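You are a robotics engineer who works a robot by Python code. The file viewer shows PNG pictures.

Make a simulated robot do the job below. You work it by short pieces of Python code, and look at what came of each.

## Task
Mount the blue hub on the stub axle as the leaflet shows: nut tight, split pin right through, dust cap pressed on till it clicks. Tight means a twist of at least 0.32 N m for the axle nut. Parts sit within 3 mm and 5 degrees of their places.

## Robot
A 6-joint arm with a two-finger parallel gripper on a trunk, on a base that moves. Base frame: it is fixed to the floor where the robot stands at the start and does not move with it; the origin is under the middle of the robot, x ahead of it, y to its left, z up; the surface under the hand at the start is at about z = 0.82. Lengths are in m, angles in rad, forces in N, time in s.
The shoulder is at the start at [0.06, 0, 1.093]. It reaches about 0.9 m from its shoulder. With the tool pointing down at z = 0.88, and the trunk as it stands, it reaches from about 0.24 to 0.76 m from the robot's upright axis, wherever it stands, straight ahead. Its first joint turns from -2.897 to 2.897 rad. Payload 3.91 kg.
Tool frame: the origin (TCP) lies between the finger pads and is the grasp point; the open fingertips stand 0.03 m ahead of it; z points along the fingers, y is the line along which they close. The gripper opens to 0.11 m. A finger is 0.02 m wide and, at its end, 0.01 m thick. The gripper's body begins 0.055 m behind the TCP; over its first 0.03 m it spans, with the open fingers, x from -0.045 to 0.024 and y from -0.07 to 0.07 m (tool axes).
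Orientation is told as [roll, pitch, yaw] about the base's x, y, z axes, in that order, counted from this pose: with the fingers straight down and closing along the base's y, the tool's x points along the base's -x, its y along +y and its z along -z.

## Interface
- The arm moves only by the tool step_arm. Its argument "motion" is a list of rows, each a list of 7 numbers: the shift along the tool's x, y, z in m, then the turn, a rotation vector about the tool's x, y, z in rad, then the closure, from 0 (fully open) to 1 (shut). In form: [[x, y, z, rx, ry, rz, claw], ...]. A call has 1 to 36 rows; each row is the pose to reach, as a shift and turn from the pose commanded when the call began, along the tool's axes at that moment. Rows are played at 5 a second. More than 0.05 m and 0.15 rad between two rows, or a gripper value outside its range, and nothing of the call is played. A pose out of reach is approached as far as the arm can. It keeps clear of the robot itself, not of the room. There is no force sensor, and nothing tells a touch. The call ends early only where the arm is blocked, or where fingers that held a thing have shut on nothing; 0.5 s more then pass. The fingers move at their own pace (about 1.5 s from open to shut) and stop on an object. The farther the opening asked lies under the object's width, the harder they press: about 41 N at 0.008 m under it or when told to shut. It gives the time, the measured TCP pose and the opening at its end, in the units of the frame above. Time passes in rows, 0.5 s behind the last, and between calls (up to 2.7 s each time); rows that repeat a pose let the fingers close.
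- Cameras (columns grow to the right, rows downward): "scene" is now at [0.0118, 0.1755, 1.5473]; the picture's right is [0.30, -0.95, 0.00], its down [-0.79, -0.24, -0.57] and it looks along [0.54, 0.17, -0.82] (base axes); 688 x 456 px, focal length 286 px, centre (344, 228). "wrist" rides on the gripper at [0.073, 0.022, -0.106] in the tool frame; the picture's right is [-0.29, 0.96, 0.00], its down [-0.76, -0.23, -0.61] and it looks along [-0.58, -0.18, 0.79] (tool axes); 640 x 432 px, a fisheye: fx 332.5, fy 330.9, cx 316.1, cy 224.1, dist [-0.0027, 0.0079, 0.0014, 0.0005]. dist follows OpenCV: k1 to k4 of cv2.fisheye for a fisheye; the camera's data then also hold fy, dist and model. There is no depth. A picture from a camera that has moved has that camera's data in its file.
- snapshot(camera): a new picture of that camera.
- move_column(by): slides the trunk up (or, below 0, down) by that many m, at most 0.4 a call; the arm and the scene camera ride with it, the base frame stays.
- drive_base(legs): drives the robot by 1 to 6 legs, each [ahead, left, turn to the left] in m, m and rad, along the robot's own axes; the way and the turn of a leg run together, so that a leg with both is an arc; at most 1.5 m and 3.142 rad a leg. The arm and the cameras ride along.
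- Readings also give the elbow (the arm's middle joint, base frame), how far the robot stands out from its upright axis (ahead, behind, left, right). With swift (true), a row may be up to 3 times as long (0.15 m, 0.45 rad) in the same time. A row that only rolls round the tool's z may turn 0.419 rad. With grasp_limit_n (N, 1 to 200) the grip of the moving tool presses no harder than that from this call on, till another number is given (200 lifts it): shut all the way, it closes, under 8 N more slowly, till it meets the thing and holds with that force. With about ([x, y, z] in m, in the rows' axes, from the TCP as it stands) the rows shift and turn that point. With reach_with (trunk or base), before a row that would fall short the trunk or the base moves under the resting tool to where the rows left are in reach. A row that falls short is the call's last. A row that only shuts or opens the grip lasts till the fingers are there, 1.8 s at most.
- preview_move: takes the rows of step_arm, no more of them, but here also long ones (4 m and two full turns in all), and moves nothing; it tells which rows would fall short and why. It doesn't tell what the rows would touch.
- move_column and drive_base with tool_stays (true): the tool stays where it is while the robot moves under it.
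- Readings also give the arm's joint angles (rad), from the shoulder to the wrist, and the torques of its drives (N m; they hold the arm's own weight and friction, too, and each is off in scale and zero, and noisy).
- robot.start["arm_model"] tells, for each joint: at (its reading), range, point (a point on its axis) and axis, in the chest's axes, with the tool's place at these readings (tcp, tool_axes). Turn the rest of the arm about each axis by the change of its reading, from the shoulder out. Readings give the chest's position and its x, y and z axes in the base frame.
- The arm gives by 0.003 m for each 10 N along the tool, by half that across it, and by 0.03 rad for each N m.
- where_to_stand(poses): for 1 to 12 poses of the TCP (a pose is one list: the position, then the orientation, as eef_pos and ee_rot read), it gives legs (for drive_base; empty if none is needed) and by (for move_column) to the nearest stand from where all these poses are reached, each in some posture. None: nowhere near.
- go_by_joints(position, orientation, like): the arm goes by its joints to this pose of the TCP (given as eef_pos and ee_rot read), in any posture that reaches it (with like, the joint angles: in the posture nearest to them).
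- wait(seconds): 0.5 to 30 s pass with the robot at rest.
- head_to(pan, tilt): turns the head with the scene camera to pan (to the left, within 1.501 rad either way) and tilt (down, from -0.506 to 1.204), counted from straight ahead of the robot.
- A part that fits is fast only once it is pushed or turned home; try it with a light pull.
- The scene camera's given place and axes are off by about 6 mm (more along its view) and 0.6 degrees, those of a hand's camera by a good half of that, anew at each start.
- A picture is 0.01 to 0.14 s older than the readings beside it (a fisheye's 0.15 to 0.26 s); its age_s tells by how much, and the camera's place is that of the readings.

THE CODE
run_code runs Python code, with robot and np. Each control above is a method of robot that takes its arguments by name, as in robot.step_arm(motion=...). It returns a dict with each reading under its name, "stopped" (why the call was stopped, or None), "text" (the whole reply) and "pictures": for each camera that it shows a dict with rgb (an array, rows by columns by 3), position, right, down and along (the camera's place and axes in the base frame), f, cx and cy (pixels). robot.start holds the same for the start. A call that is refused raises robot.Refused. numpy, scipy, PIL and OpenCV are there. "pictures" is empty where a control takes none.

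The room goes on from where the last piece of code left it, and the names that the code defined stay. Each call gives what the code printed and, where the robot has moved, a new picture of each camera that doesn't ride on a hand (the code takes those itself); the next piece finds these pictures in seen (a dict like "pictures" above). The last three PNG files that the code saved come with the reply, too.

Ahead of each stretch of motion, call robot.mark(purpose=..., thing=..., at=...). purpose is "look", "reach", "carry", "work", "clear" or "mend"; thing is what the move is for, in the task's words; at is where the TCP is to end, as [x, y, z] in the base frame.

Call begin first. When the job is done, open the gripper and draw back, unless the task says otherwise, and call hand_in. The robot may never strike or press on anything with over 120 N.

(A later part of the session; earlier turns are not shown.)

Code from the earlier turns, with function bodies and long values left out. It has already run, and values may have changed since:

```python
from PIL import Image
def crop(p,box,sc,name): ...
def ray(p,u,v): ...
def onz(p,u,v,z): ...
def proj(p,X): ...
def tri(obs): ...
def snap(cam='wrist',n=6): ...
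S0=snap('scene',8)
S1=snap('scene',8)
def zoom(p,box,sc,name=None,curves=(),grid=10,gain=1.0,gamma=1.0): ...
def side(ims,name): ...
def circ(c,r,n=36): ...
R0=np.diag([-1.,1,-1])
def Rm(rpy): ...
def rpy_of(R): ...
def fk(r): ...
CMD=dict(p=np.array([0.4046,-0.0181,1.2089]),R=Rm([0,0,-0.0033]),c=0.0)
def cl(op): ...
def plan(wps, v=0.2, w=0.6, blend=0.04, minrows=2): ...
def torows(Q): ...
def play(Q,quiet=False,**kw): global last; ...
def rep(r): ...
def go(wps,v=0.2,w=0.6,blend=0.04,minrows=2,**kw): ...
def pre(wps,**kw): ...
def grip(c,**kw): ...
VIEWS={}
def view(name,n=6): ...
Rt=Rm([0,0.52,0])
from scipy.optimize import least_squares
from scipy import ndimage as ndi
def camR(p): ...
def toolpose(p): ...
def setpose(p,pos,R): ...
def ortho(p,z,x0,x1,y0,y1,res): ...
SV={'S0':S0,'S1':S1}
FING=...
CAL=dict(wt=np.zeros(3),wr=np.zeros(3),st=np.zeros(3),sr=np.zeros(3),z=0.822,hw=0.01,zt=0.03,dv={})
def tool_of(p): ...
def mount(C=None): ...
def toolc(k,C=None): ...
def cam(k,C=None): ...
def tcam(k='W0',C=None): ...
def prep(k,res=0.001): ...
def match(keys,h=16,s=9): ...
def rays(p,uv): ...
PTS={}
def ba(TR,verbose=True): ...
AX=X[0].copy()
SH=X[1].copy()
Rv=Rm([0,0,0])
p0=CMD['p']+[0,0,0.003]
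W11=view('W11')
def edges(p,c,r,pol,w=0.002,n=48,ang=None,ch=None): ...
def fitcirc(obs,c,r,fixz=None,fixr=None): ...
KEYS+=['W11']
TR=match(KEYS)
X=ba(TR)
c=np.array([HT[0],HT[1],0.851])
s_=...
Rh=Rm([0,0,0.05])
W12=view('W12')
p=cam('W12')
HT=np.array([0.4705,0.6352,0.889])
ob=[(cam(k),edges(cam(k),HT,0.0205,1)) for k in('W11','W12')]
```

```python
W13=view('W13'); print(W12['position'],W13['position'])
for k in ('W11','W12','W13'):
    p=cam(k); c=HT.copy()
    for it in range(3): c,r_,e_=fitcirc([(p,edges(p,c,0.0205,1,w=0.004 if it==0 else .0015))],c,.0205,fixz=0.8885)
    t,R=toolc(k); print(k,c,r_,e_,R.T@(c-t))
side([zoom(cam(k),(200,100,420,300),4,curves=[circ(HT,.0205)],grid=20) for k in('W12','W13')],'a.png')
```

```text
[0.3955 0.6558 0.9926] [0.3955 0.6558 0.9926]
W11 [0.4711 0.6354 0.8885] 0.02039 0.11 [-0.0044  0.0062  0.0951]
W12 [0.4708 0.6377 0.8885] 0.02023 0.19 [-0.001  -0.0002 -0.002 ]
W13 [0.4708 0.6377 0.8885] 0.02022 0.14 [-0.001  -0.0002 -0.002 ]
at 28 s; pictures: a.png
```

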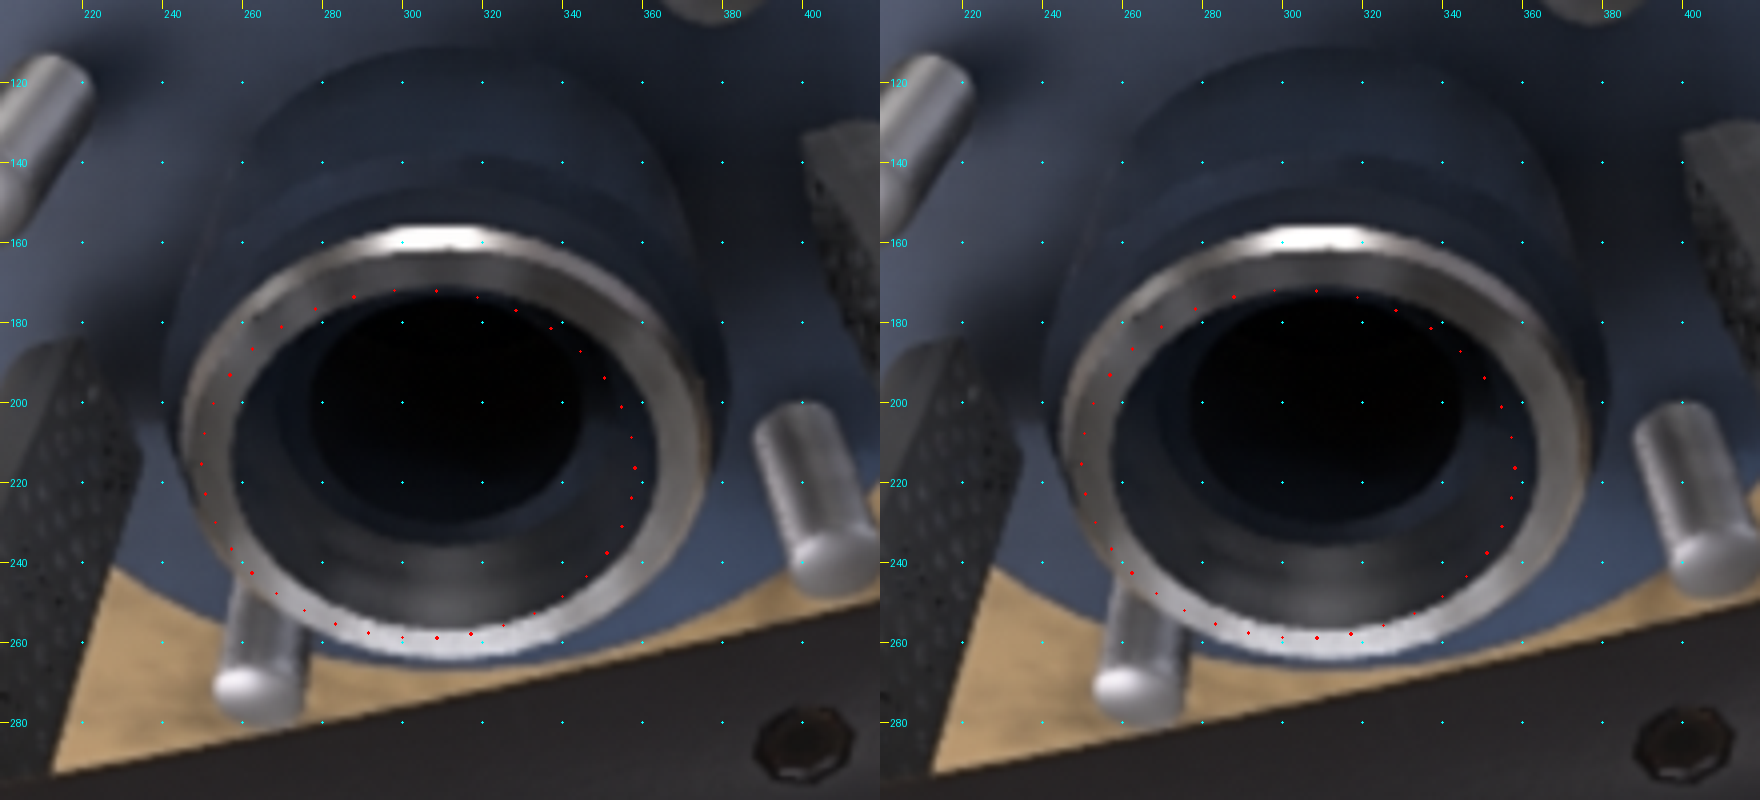

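```python
r=grip(1.0,grasp_limit_n=200)
W14=view('W14')
if 0.048<r['opening']<0.062:
    robot.mark(purpose='carry',thing='blue hub',at=[0.4925,0.228,0.945])
    go([([0.4713,0.637,0.99],Rh,None),([0.485,0.48,1.068],Rm([0,0,0.03]),None),([0.4925,0.36,1.068],Rm([0,0,0.015]),None)],v=0.16,blend=0.06)
    W15=view('W15'); zoom(cam('W15'),(0,0,640,432),2,'a.png',grid=50,curves=[circ(AX,.006,12)])
```

```text
t 29.3 cmd [0.4713 0.637  0.888 ] [0.   0.   0.05] 
  eef-cmd mm [-1.2  1.3 -1.2] fk-cmd [-1.4  0.1 -0.3] rot [-0.002, 0.001, 0.046] fkrot [-0.0009  0.0002  0.0458] open 0.058 
  q [-1.004, 1.098, 0.0, 0.991, 0.0, 1.052, 0.955] tau [0.25, -23.11, 0.1, -5.35, 0.02, 0.19, -0.09] chest [0.0929, 0.1433, 1.0935]
t 32.7 cmd [0.4925 0.36   1.068 ] [0.    0.    0.015] 
  eef-cmd mm [-1.4  0.7 -0.6] fk-cmd [ 0.4  0.5 -1. ] rot [0.002, -0.002, 0.016] fkrot [ 0.0036 -0.0028  0.015 ] open 0.058 
  q [-0.574, 0.386, 0.0, 1.616, 0.002, 1.134, 0.555] tau [0.76, -20.07, 0.25, -10.81, 0.04, -0.12, -0.07] chest [0.0939, 0.143, 1.0916]
at 33 s; pictures: scene, a.png
```

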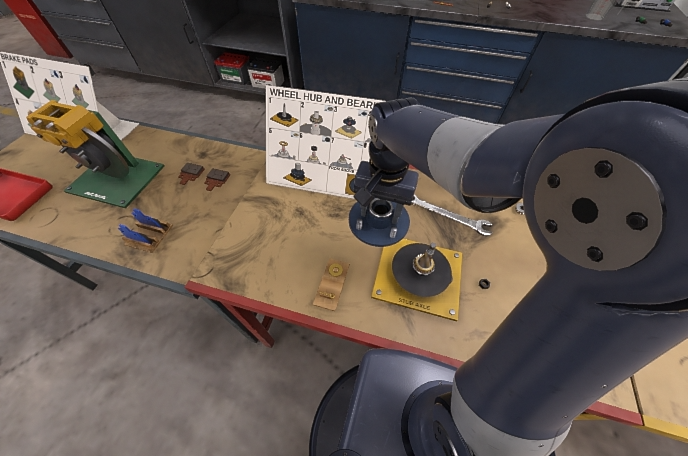

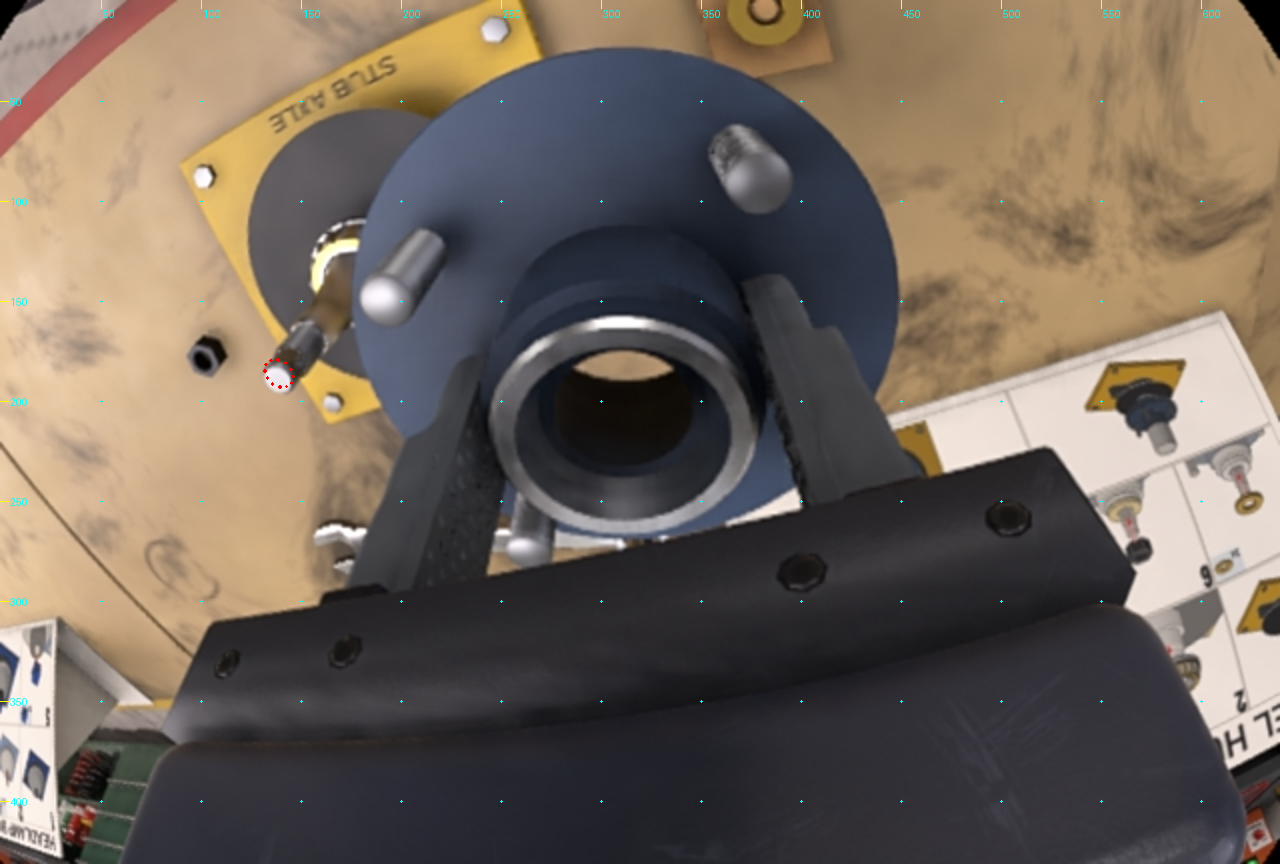

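```python
def tview(k):
    # camera in a frame attached to the tool, z up = -tool z
    mt,mR=mount(); return setpose(VIEWS[k],R0@mt,R0@mR)
for k in ('W13','W14','W15'):
    p=tview(k); c=np.array([0.001,0,0.002])
    for it in range(3): c,r_,e_=fitcirc([(p,edges(p,c,0.0203,1,w=0.003 if it==0 else .0015))],c,.0205,fixz=0.002)
    c2=np.array([0.001,0,-0.0375])
    for it in range(2): c2,r2,e2=fitcirc([(p,edges(p,c2,0.068,1,w=0.003,ch=(1,0,-1),ang=np.arange(110,250,4)))],c2,.068,fixz=-0.0375)
    print(k,c,r_,e_,c2,r2,e2)
Image.fromarray(W15['rgb']).crop((520,160,640,370)).rotate(180).resize((720,1260),Image.BICUBIC).save('a.png')
S4=snap('scene',8);SV['S4']=S4
side([zoom(cam('W15'),(120,100,190,205),10,curves=[circ(SH+[0,0,.016],.021,24)]),zoom(cam('S4'),(400,235,445,285),18,curves=[circ(SH+[0,0,.016],.021,24)])],'b.png')
```

```text
W13 [ 0.001  -0.0002  0.002 ] 0.02022 0.21 [ 0.      0.0001 -0.0375] 0.06672 0.17
W14 [ 0.0023 -0.0005  0.002 ] 0.02063 0.18 [ 0.0008 -0.     -0.0375] 0.06754 0.11
W15 [ 0.0021 -0.0004  0.002 ] 0.02059 0.15 [ 0.0007 -0.0001 -0.0375] 0.06745 0.25
at 33 s; pictures: a.png, b.png
```

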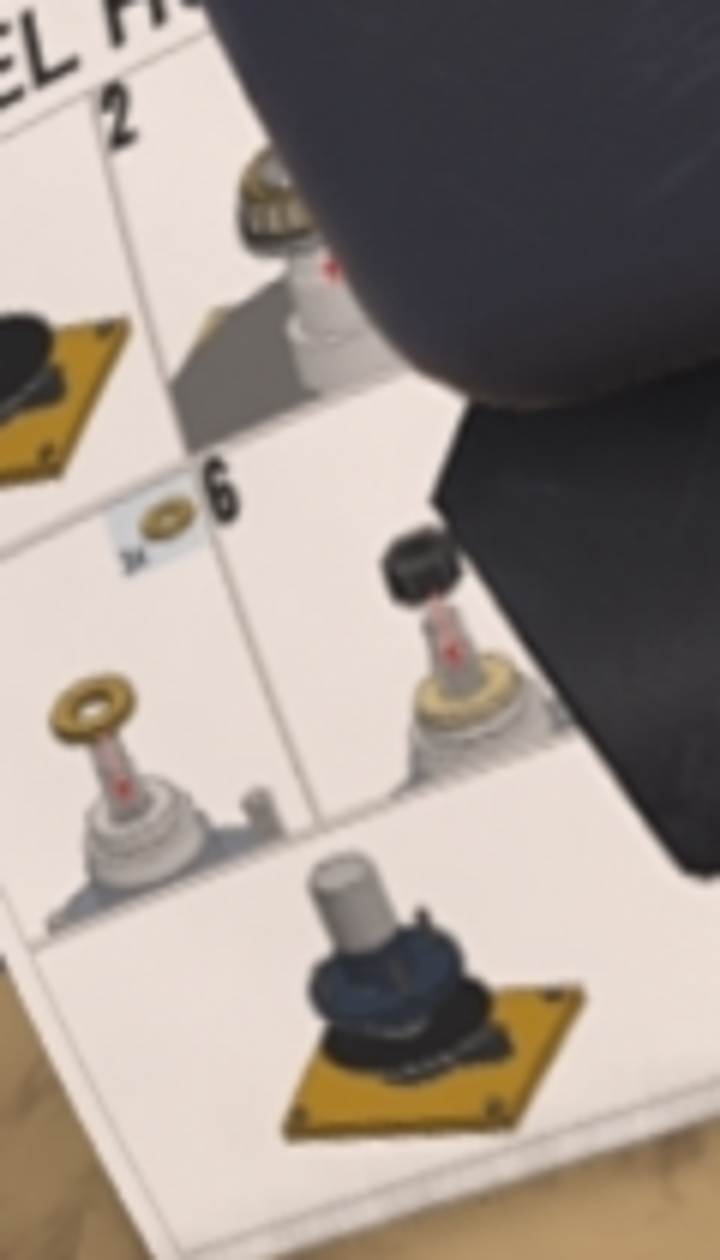

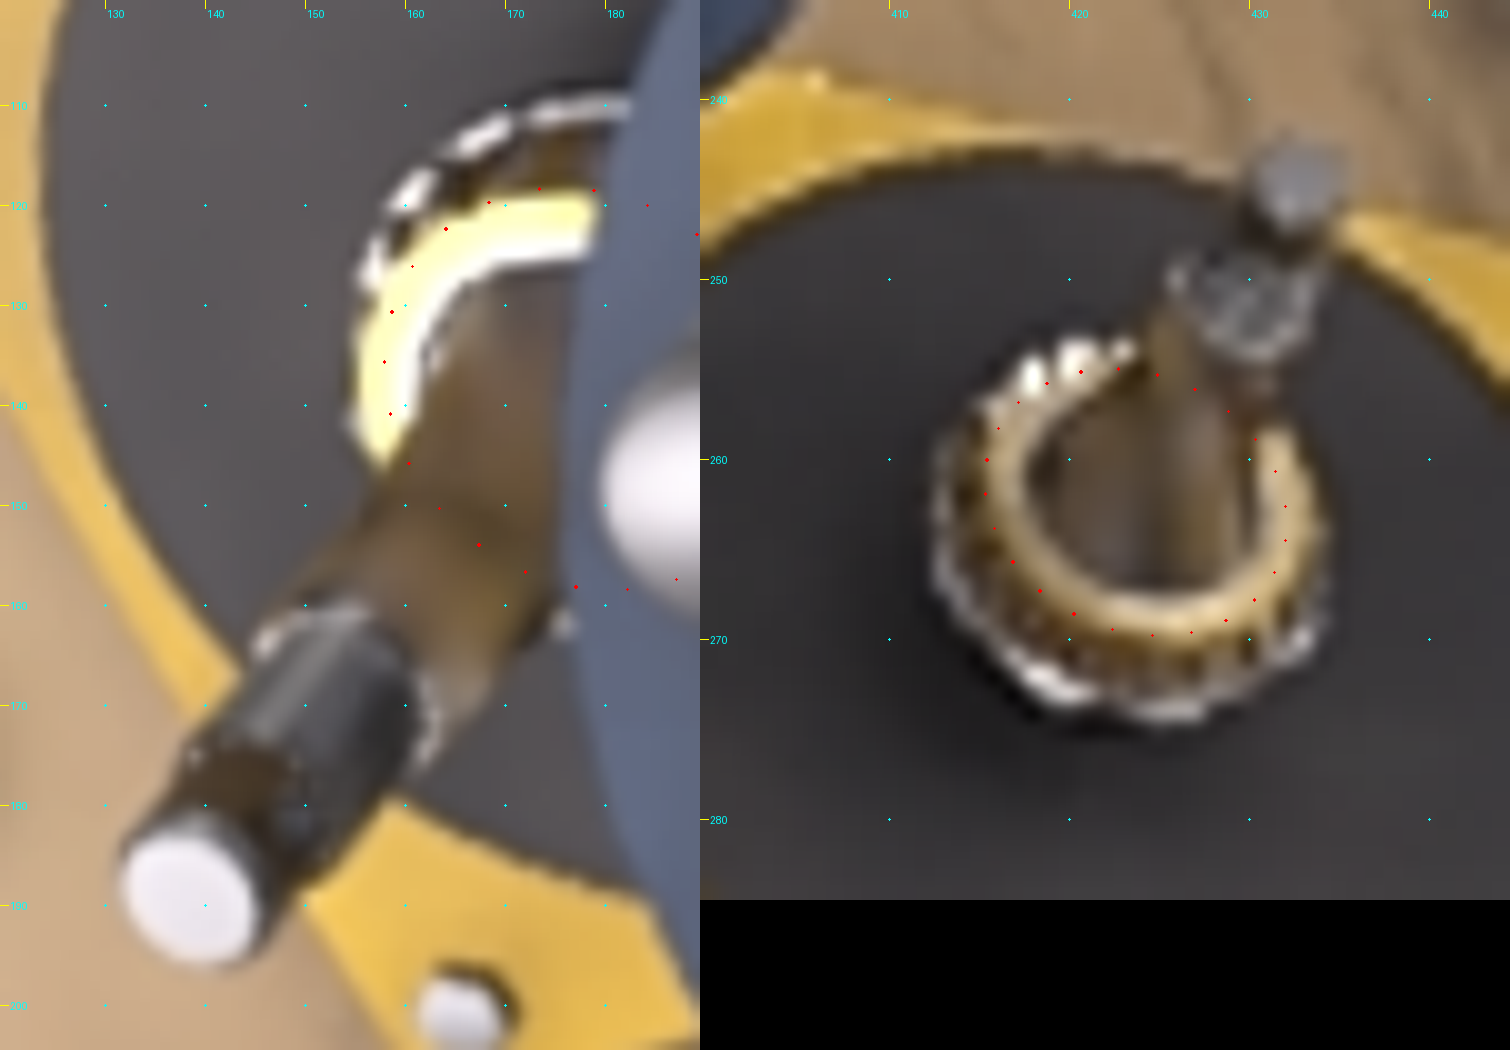

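```python
AX=np.array([0.4929,0.2282,0.980]); Rh=Rm([0,0,0.018])
go([([0.493,0.228,1.068],Rh,None),([0.493,0.228,0.972],Rh,None)],v=0.09,blend=0.012)
W16=view('W16'); zoom(cam('W16'),(210,120,410,290),6,'a.png',curves=[circ(AX,.006,12)])
```

```text
t 36.1 cmd [0.493 0.228 0.972] [0.    0.    0.018] 
  eef-cmd mm [ 0.6 -1.2 -1.2] fk-cmd [ 1.6 -0.6 -2. ] rot [0.002, 0.0, 0.016] fkrot [ 0.0022 -0.001   0.0157] open 0.058 
  q [-0.248, 0.452, 0.0, 1.895, 0.003, 0.792, 0.227] tau [0.1, -19.04, 0.11, -8.44, -0.06, 0.09, 0.0] chest [0.0941, 0.1425, 1.0916]
at 36 s; pictures: scene, a.png
```

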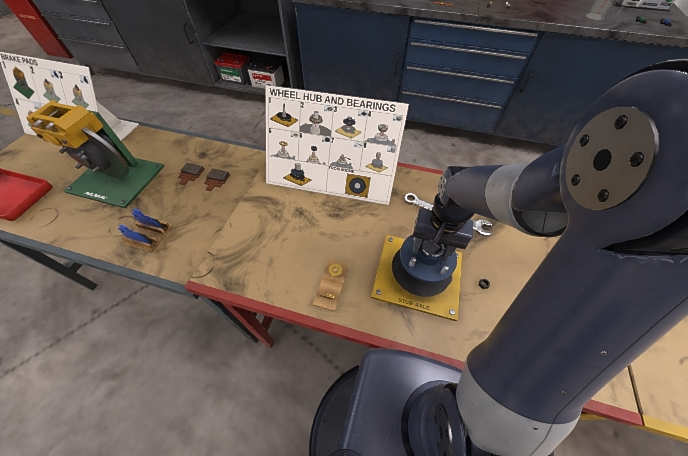

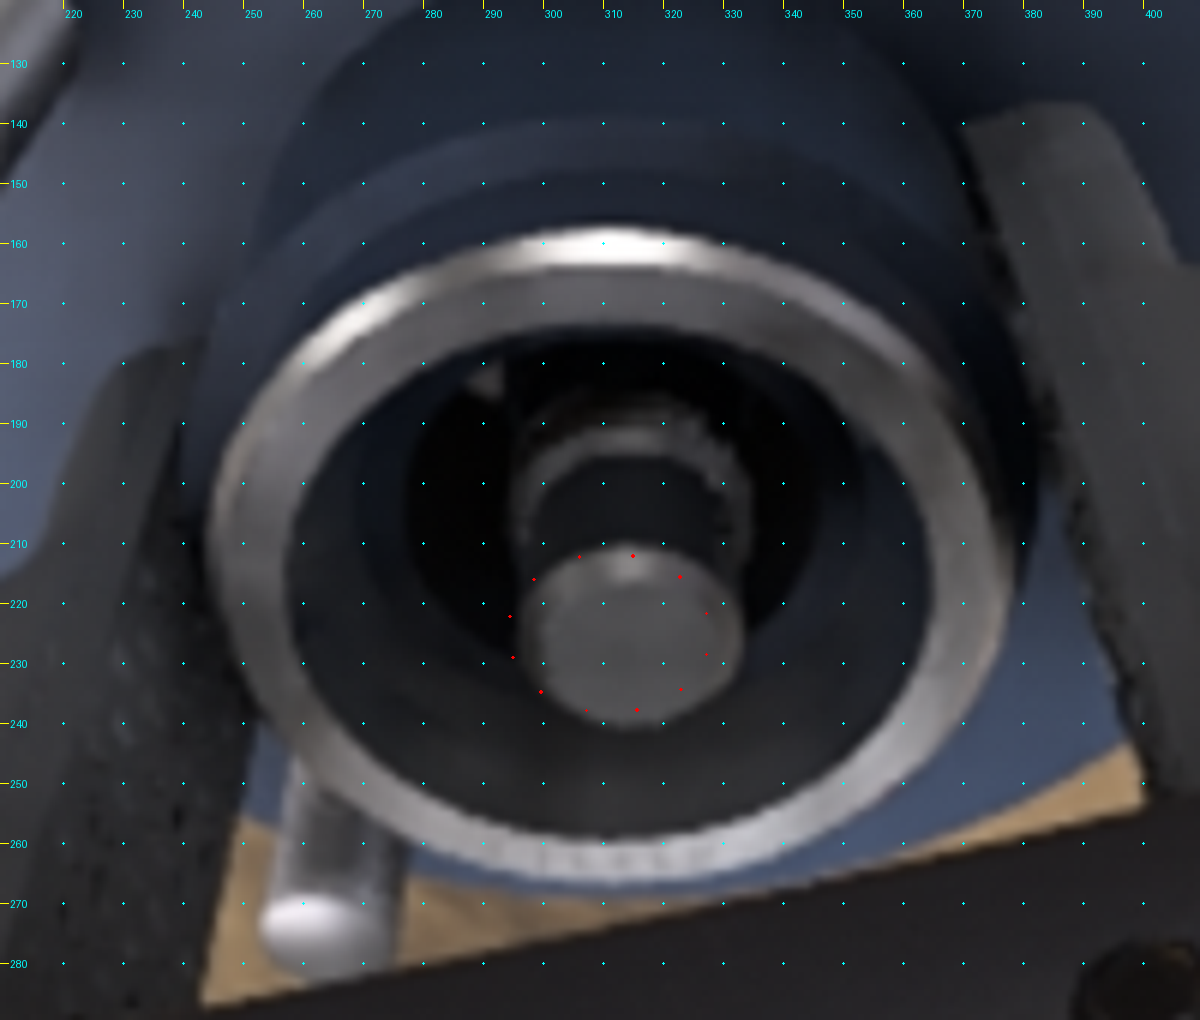

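```python
t,R=toolc('W16'); tipT=onz(tview('W16'),314.6,228.3,AX[2]-t[2]); print(tipT)
d=tipT-[0.001,-0.0002,0]
tg=np.array([0.493+d[0],0.228+d[1]*.9,0.944])
go([([tg[0],tg[1],0.965],Rh,None),(tg,Rh,None)],v=0.03,blend=0.004)
W17=view('W17'); zoom(cam('W17'),(210,120,410,290),6,'a.png',curves=[circ(AX,.006,12)],gamma=.7)
```

```text
[0.0006 0.0015 0.0092]
t 37.8 cmd [0.4926 0.2296 0.944 ] [0.    0.    0.018] 
  eef-cmd mm [ 2.1 -0.2 -0.8] fk-cmd [ 1.5 -1.2 -1.6] rot [0.002, 0.0, 0.016] fkrot [ 0.0018 -0.      0.0155] open 0.058 
  q [-0.251, 0.52, 0.0, 1.913, 0.003, 0.707, 0.23] tau [0.42, -18.93, 0.2, -7.57, -0.03, -0.01, -0.02] chest [0.0941, 0.1425, 1.0916]
at 38 s; pictures: scene, a.png
```

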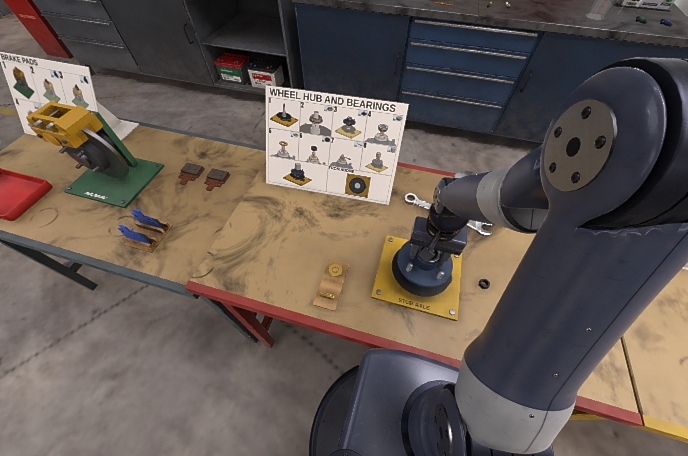

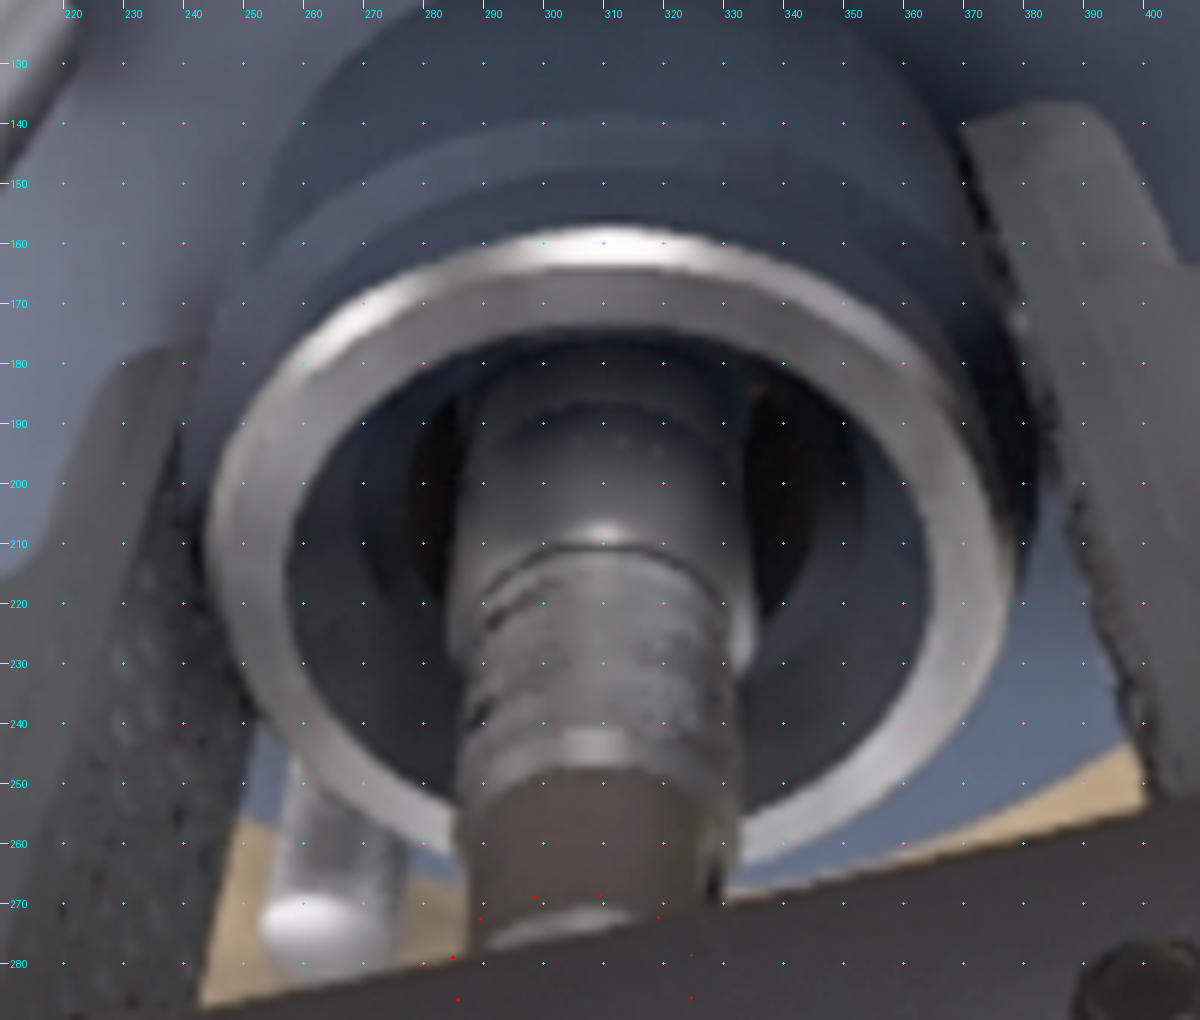

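```python
go([(CMD['p']+[0,-0.0003,-0.008],Rh,None)],v=0.02)
W18=view('W18'); zoom(cam('W18'),(210,120,410,290),6,'a.png',curves=[circ(AX,.006,12)],gamma=.7)
```

```text
t 38.6 cmd [0.4926 0.2293 0.936 ] [0.    0.    0.018] 
  eef-cmd mm [1.7 0.3 7.1] fk-cmd [ 1.3 -1.5  6.9] rot [0.0, 0.0, 0.016] fkrot [ 0.0002 -0.0012  0.0157] open 0.058 
  q [-0.255, 0.524, 0.0, 1.911, 0.0, 0.705, 0.236] tau [-0.26, -11.1, 0.02, -3.88, 0.1, -0.15, 0.02] chest [0.0933, 0.1407, 1.0928]
at 39 s; pictures: scene, a.png
```

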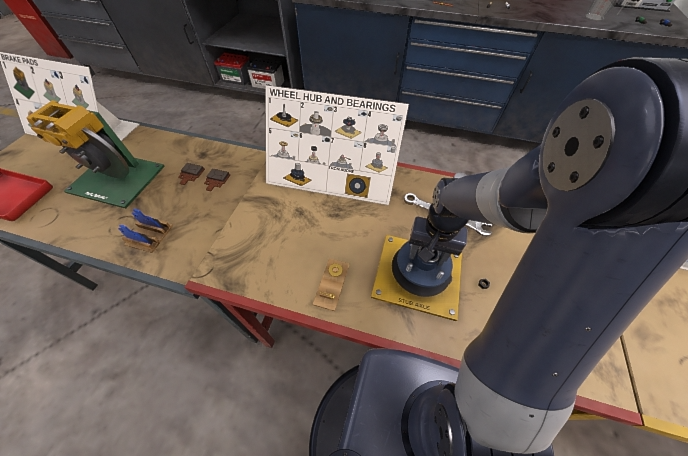

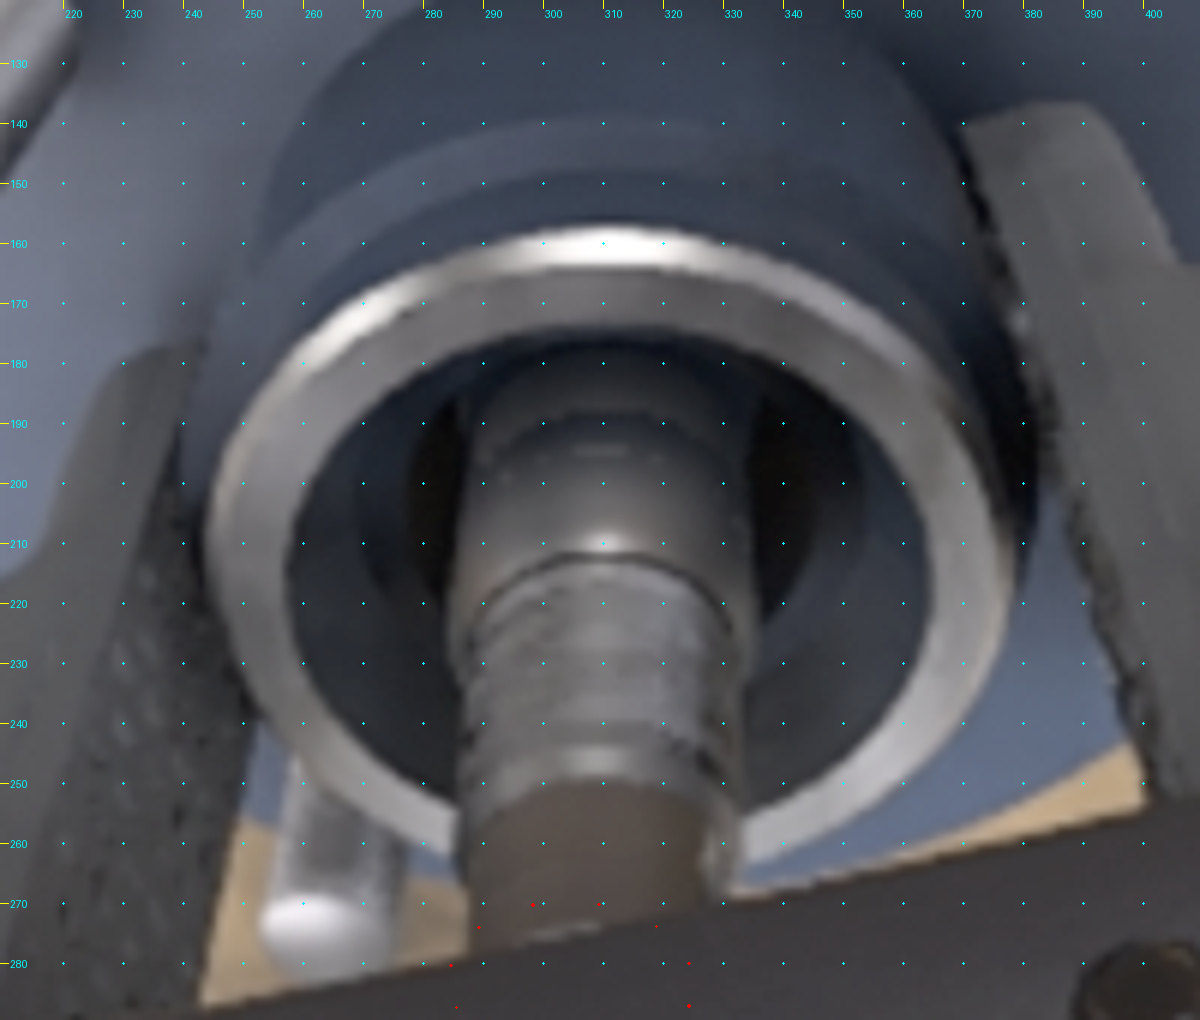

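```python
c0,c1=cam('S0'),cam('S1')
side([zoom(S0,(465,165,493,193),16),zoom(S1,(507,195,535,223),16),zoom(W11,(60,350,90,380),15)],'a.png')
side([zoom(S0,(405,140,440,175),16),zoom(S1,(443,165,478,200),16)],'b.png')
ob,_=tri([(c0,478,177.4),(c1,521.3,207.7)]);print(ob,_)
cp,_=tri([(c0,423.7,151.3),(c1,462,178)]);print(cp,_)
for pit in (0,-0.1,-0.2):
    print(pit); pre([([0.4926,0.229,1.04],Rh,None),([ob[0],ob[1],0.92],Rm([0,pit,-0.28]),None),([ob[0],ob[1],0.855],None,None)])
```

```text
[ 0.8152 -0.0472  0.8327] [array([-0.2,  0.2]), array([ 0.2, -0.3])]
[0.8539 0.1504 0.8639] [array([ 0.1, -0.1]), array([-0.1,  0.1])]
0
17 every row is in reach
-0.1
17 every row is in reach
-0.2
17 every row is in reach
at 39 s; pictures: scene, a.png, b.png
```

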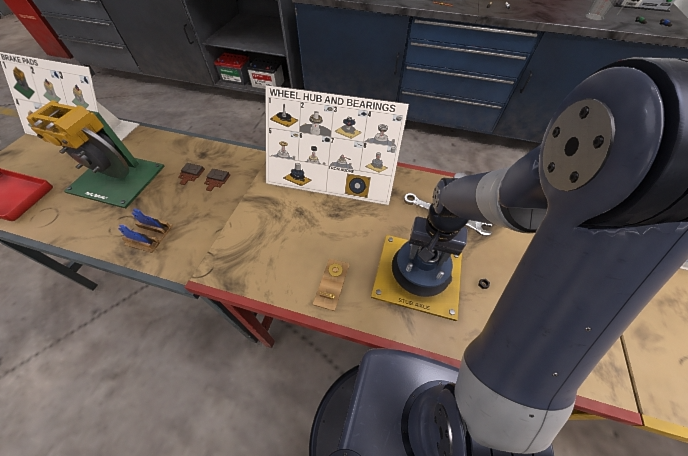

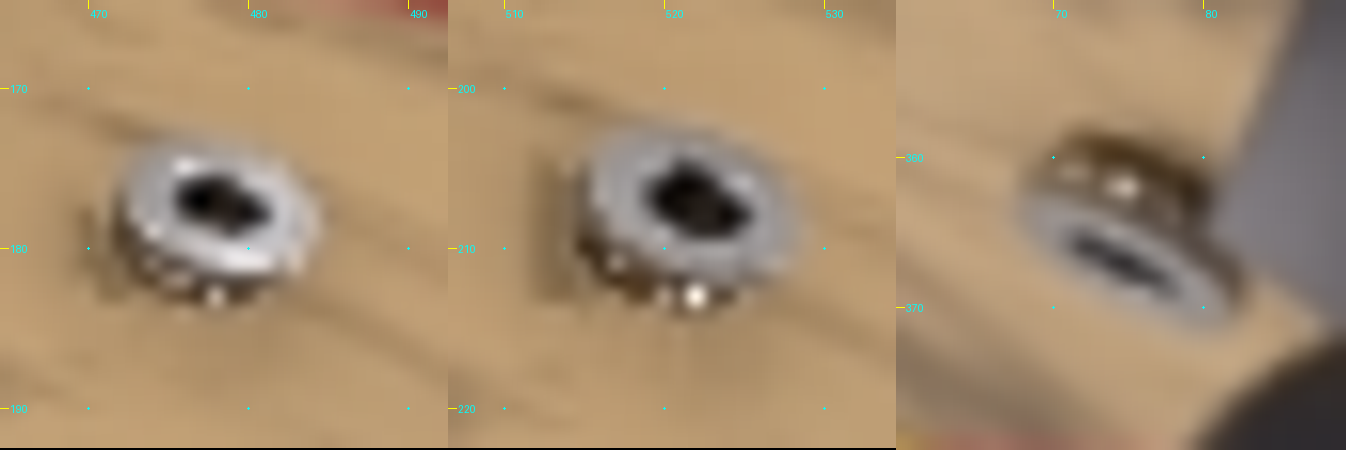

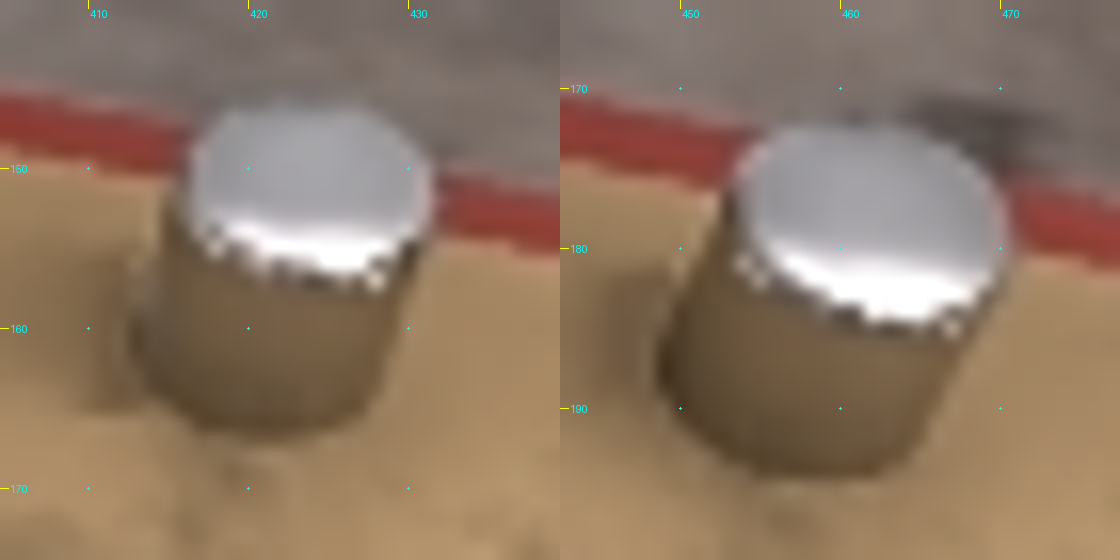

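```python
robot.mark(purpose='clear',thing='blue hub',at=[0.493,0.229,1.04])
p0=CMD['p']+[0,0,0.007]
play([(p0,Rh,cl(0.075)),(p0,Rh,cl(0.075))],quiet=True)
print(last['opening'])
robot.mark(purpose='reach',thing='outer bearing',at=[0.814,-0.047,0.86])
go([([0.493,0.229,1.05],Rh,None),([0.78,-0.02,0.99],Rv,None),([0.813,-0.047,0.92],Rv,None)],v=0.2,blend=0.035)
W19=view('W19'); zoom(cam('W19'),(0,0,640,432),2,'a.png',grid=50)
u,v=proj(cam('W19'),ob)[0].astype(int); zoom(cam('W19'),(u-50,v-50,u+50,v+50),9,'b.png',curves=[circ(ob,0.021,24)])
```

```text
0.0747
t 43.3 cmd [ 0.813 -0.047  0.92 ] [0. 0. 0.] 
  eef-cmd mm [-0.9  1.4 -1.1] fk-cmd [-2.   1.4 -1.4] rot [0.002, 0.005, -0.002] fkrot [0.0017 0.0065 0.0008] open 0.0747 
  q [0.272, 1.398, 0.0, 0.262, 0.0, 1.487, -0.276] tau [0.43, -26.38, 0.1, -6.77, -0.07, -0.1, 0.0] chest [0.0928, 0.1409, 1.0921]
at 43 s; pictures: scene, a.png, b.png
```

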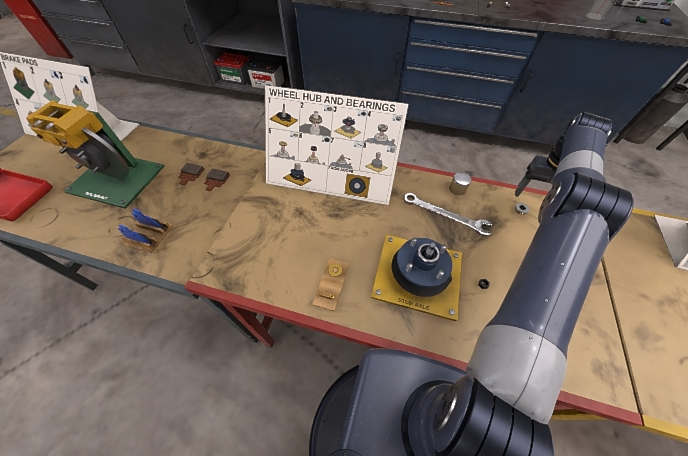

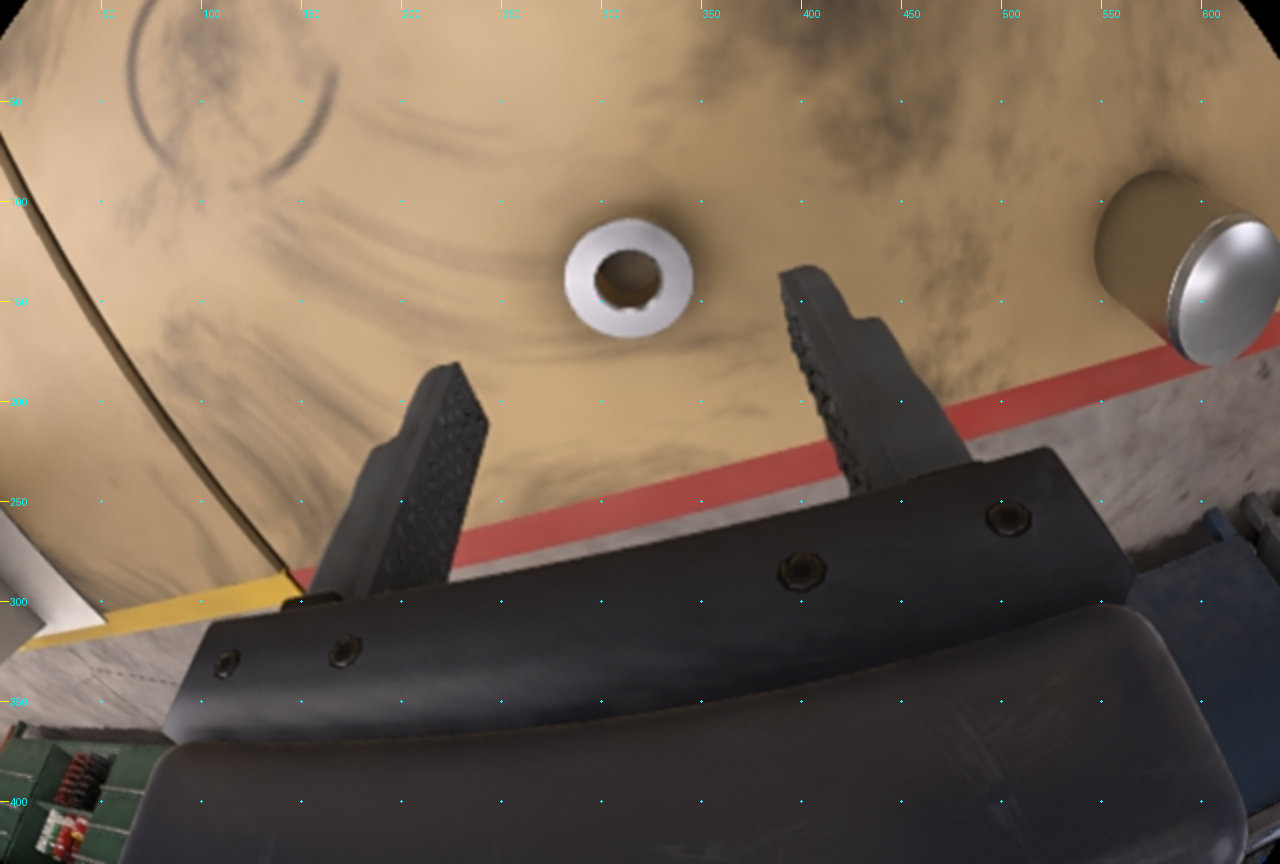

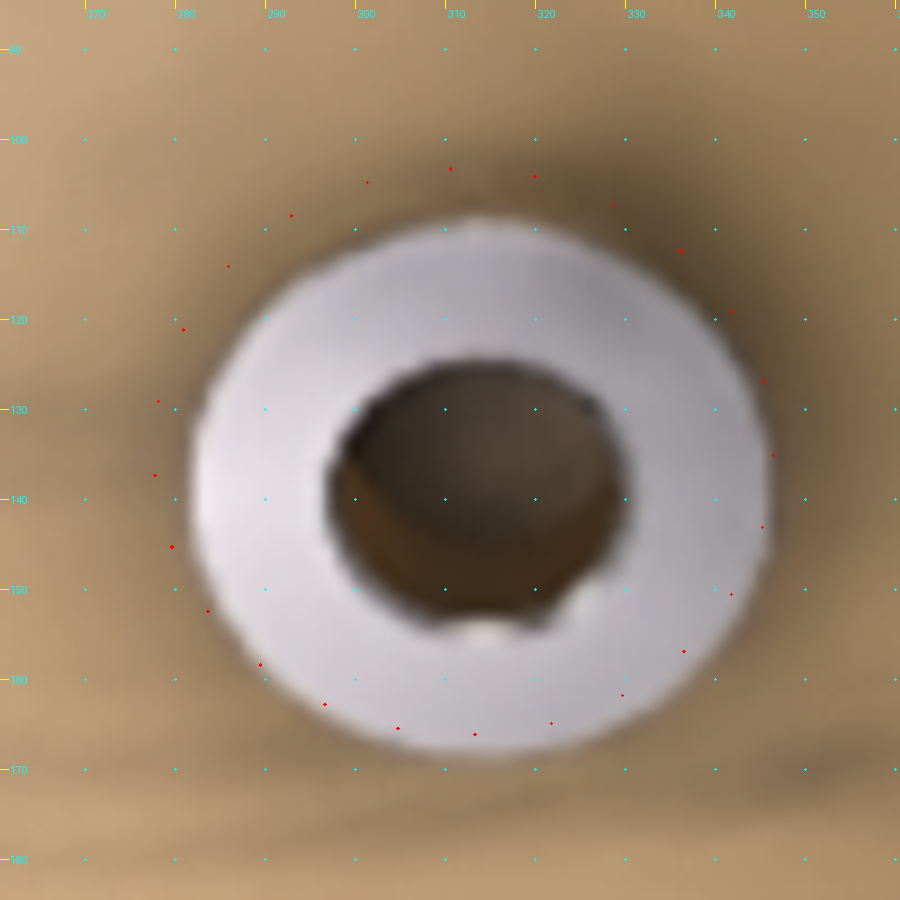

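```python
import inspect
def ba(TR,verbose=True):
    tracks=TR+list(PTS.values()); nT=len(TR)
    keys=sorted({o[0] for t in tracks for o in t})
    ti=np.array([i for i,t in enumerate(tracks) for o in t]);ki=np.array([keys.index(o[0]) for t in tracks for o in t]);uv=np.array([o[1:] for t in tracks for o in t])
    def unpack(x): return dict(wt=x[0:3],wr=x[3:6],st=x[6:9],sr=x[9:12],z=x[12],hw=x[13],zt=x[14],dv={k:x[15+6*i:21+6*i] for i,k in enumerate(keys)})
    F=np.array(FING)
    def res(x,full=False):
        C=unpack(x);O=np.zeros((len(uv),3));D=O.copy()
        for i,k in enumerate(keys):
            p=cam(k,C);m=ki==i;O[m]=p['position'];D[m]=rays(p,uv[m])
        dist=(O[:,2]-C['z'])/np.maximum(-D[:,2],.3)
        M=(np.eye(3)-D[:,:,None]*D[:,None,:])/dist[:,None,None]**2
        A=np.zeros((len(tracks),3,3));b=np.zeros((len(tracks),3));np.add.at(A,ti,M);np.add.at(b,ti,np.einsum('nij,nj->ni',M,O))
        A[:nT,2,2]+=1e7;b[:nT,2]+=1e7*C['z']
        X=np.linalg.solve(A,b[...,None])[...,0];E=X[ti]-O;E/=np.linalg.norm(E,axis=1)[:,None]
        e=(E-D)*320/0.4; n=np.linalg.norm(e,axis=1)+1e-9; er=e*(np.sqrt(2*np.log1p(n*n/2))/n)[:,None]
        fe=proj(tcam('W0',C),np.stack([F[:,1]*C['hw'],F[:,2]*F[:,0]/2,np.full(len(F),C['zt'])],1))-F[:,3:]
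        if full: return X,n*.4,fe
        pr=[C['wt']/.003,C['wr']/.004,C['st']/.005,C['sr']/.008,[(C['hw']-.01)/.001,(C['zt']-.03)/.0005]]
        for k in keys: pr+= [C['dv'][k][:3]/(.0006 if k in SV else .0008),C['dv'][k][3:]/(.0015 if k in SV else .0015)]
        return np.concatenate([er.ravel(),fe.ravel()/.7]+pr)
    x0=np.r_[CAL['wt'],CAL['wr'],CAL['st'],CAL['sr'],CAL['z'],CAL['hw'],CAL['zt'],np.concatenate([CAL['dv'].get(k,np.zeros(6)) for k in keys])]
    s=least_squares(res,x0,x_scale=1e-3,max_nfev=25)
    CAL.update(unpack(s.x)); sd=np.sqrt(np.diag(np.linalg.inv(s.jac.T@s.jac)))
    X,n,fe=res(s.x,True)
    if verbose:
        print('wt',CAL['wt']*1e3,sd[:3]*1e3,'wr',CAL['wr'],'z',round(CAL['z'],4),round(sd[12],4),'hw,zt',round(CAL['hw'],4),round(CAL['zt'],4),'finger rms',fe.std().round(2))
        print({k:(int((ki==i).sum()),round(float(np.median(n[ki==i])),2)) for i,k in enumerate(keys)})
        for j,nm in enumerate(PTS): print(nm,X[nT+j],n[ti==nT+j].round(1))
    return dict(zip(PTS,X[nT:]))
p=cam('W19'); c=onz(p,314,139,0.833)
c,r_,e_=fitcirc([(p,edges(p,c,0.0195,-1,ch=(0,0,1)))],c,.0195,fixz=0.833); print(c,r_,e_,fitcirc([(p,edges(p,c,0.0102,1,ch=(0,0,1)))],c,.0102,fixz=0.833))
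PTS['outer']=[('S0',478.3,177.1),('S1',522,207.2),('W11',74.8,367.1),('W19',*proj(p,c)[0])]
PTS['tip']+=[('W8',302.8,194.4),('W15',138.5,189.4)]
KEYS+=['W8','W15','W19']
TR=match(KEYS); X=ba(TR)
for k in KEYS[2:]: print(k,(toolc(k)[0]-VIEWS[k]['cmd']['p'])*1e3, rpy_of(toolc(k)[1])-rpy_of(VIEWS[k]['cmd']['R']))
p=cam('W19'); OB=X['outer']
zoom(p,(265,90,365,190),9,'b.png',curves=[circ(OB,0.0102,24),circ([OB[0],OB[1],CAL['z']],0.0102,24)],gamma=.7)
```

```text
[ 0.8182 -0.0469  0.833 ] 0.01976 0.13 (array([ 0.8178, -0.0472,  0.833 ]), 0.0102, 0.41)
wt [-3.2093  1.341   3.2242] [0.2422 0.1789 0.5259] wr [-0.0004 -0.0007  0.0013] z 0.8184 0.0007 hw,zt 0.0095 0.0294 finger rms 0.47
{'S0': (158, 0.05), 'S1': (151, 0.05), 'W0': (106, 0.06), 'W1': (129, 0.07), 'W11': (17, 0.13), 'W15': (77, 0.09), 'W19': (21, 0.08), 'W2': (35, 0.08), 'W4': (30, 0.08), 'W7': (81, 0.06), 'W8': (84, 0.07)}
tip [0.4933 0.2282 0.9807] [0.3 0.2 0.4 0.5 0.4 0.2 0.6]
sh [0.4933 0.2283 0.8772] [0.  0.1 0.2 0.1 0.1]
bolt [0.4118 0.1318 0.8344] [0.1 0.2 0.1 0.1]
inner [ 0.4784 -0.0382  0.8348] [0.1 0.2 0.3 0.1]
outer [ 0.8168 -0.0475  0.834 ] [0.2 0.1 0.2 0.1]
W0 [-0.3371  1.2961 -0.1174] [ 0.0007 -0.0002 -0.0002]
W1 [-0.5992  0.2233  0.0457] [-0.0001  0.0008 -0.0007]
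W2 [ 0.112   0.7169 -1.4219] [-0.0013  0.0004 -0.0023]
W4 [-1.1498 -1.1096 -1.3709] [ 0.0024  0.0009 -0.0033]
W7 [-0.9884 -0.0417  1.2984] [-0.0009  0.0023 -0.002 ]
W11 [-1.4008 -2.353  -1.4867] [-0.0007  0.0005 -0.0007]
W8 [0.5985 1.2253 0.0615] [-0.0002  0.0029 -0.0023]
W15 [-1.6378  1.2127 -0.4053] [ 0.0032 -0.0015  0.0007]
W19 [-1.8287  0.2889 -0.6703] [ 0.0018  0.0062 -0.001 ]
at 43 s; pictures: b.png
```

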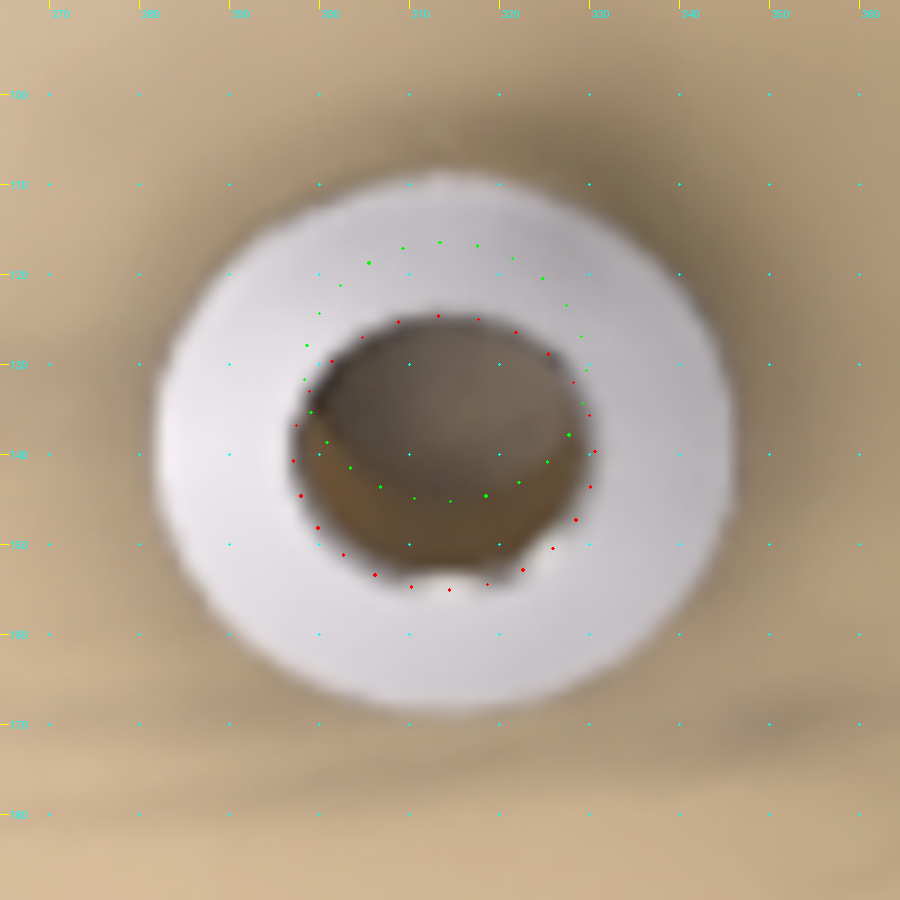

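```python
go([([0.8183,-0.0478,0.860],Rv,cl(0.062))],v=0.07)
W20=view('W20')
p=cam('W20'); c=OB.copy()
for it in range(2): c,r_,e_=fitcirc([(p,edges(p,c,0.0197,-1,w=.003,ch=(0,0,1)))],c,.0195,fixz=OB[2])
t,R=toolc('W20'); print(c,r_,e_,c-t)
print(fitcirc([(p,edges(p,c,0.0197,-1,ch=(0,0,1)))],c,.0195,fixr=.01967)[0]-t)
zoom(p,(200,100,440,260),5,'a.png',curves=[circ(OB,0.0197,24)],grid=20)
```

```text
t 45.2 cmd [ 0.8183 -0.0478  0.86  ] [0. 0. 0.] 
  eef-cmd mm [-1.5  0.3 -1.5] fk-cmd [-1.7 -1.4 -0.1] rot [-0.004, 0.001, -0.002] fkrot [-0.0039 -0.0023 -0.0028] open 0.063 
  q [0.274, 1.511, 0.0, 0.204, -0.003, 1.422, -0.274] tau [0.93, -26.73, 0.03, -6.77, -0.03, -0.11, -0.09] chest [0.0928, 0.1409, 1.092]
[ 0.818  -0.0474  0.834 ] 0.01991 0.25 [ 0.001  -0.     -0.0254]
[ 0.0001  0.0003 -0.0239]
at 45 s; pictures: scene, a.png
```

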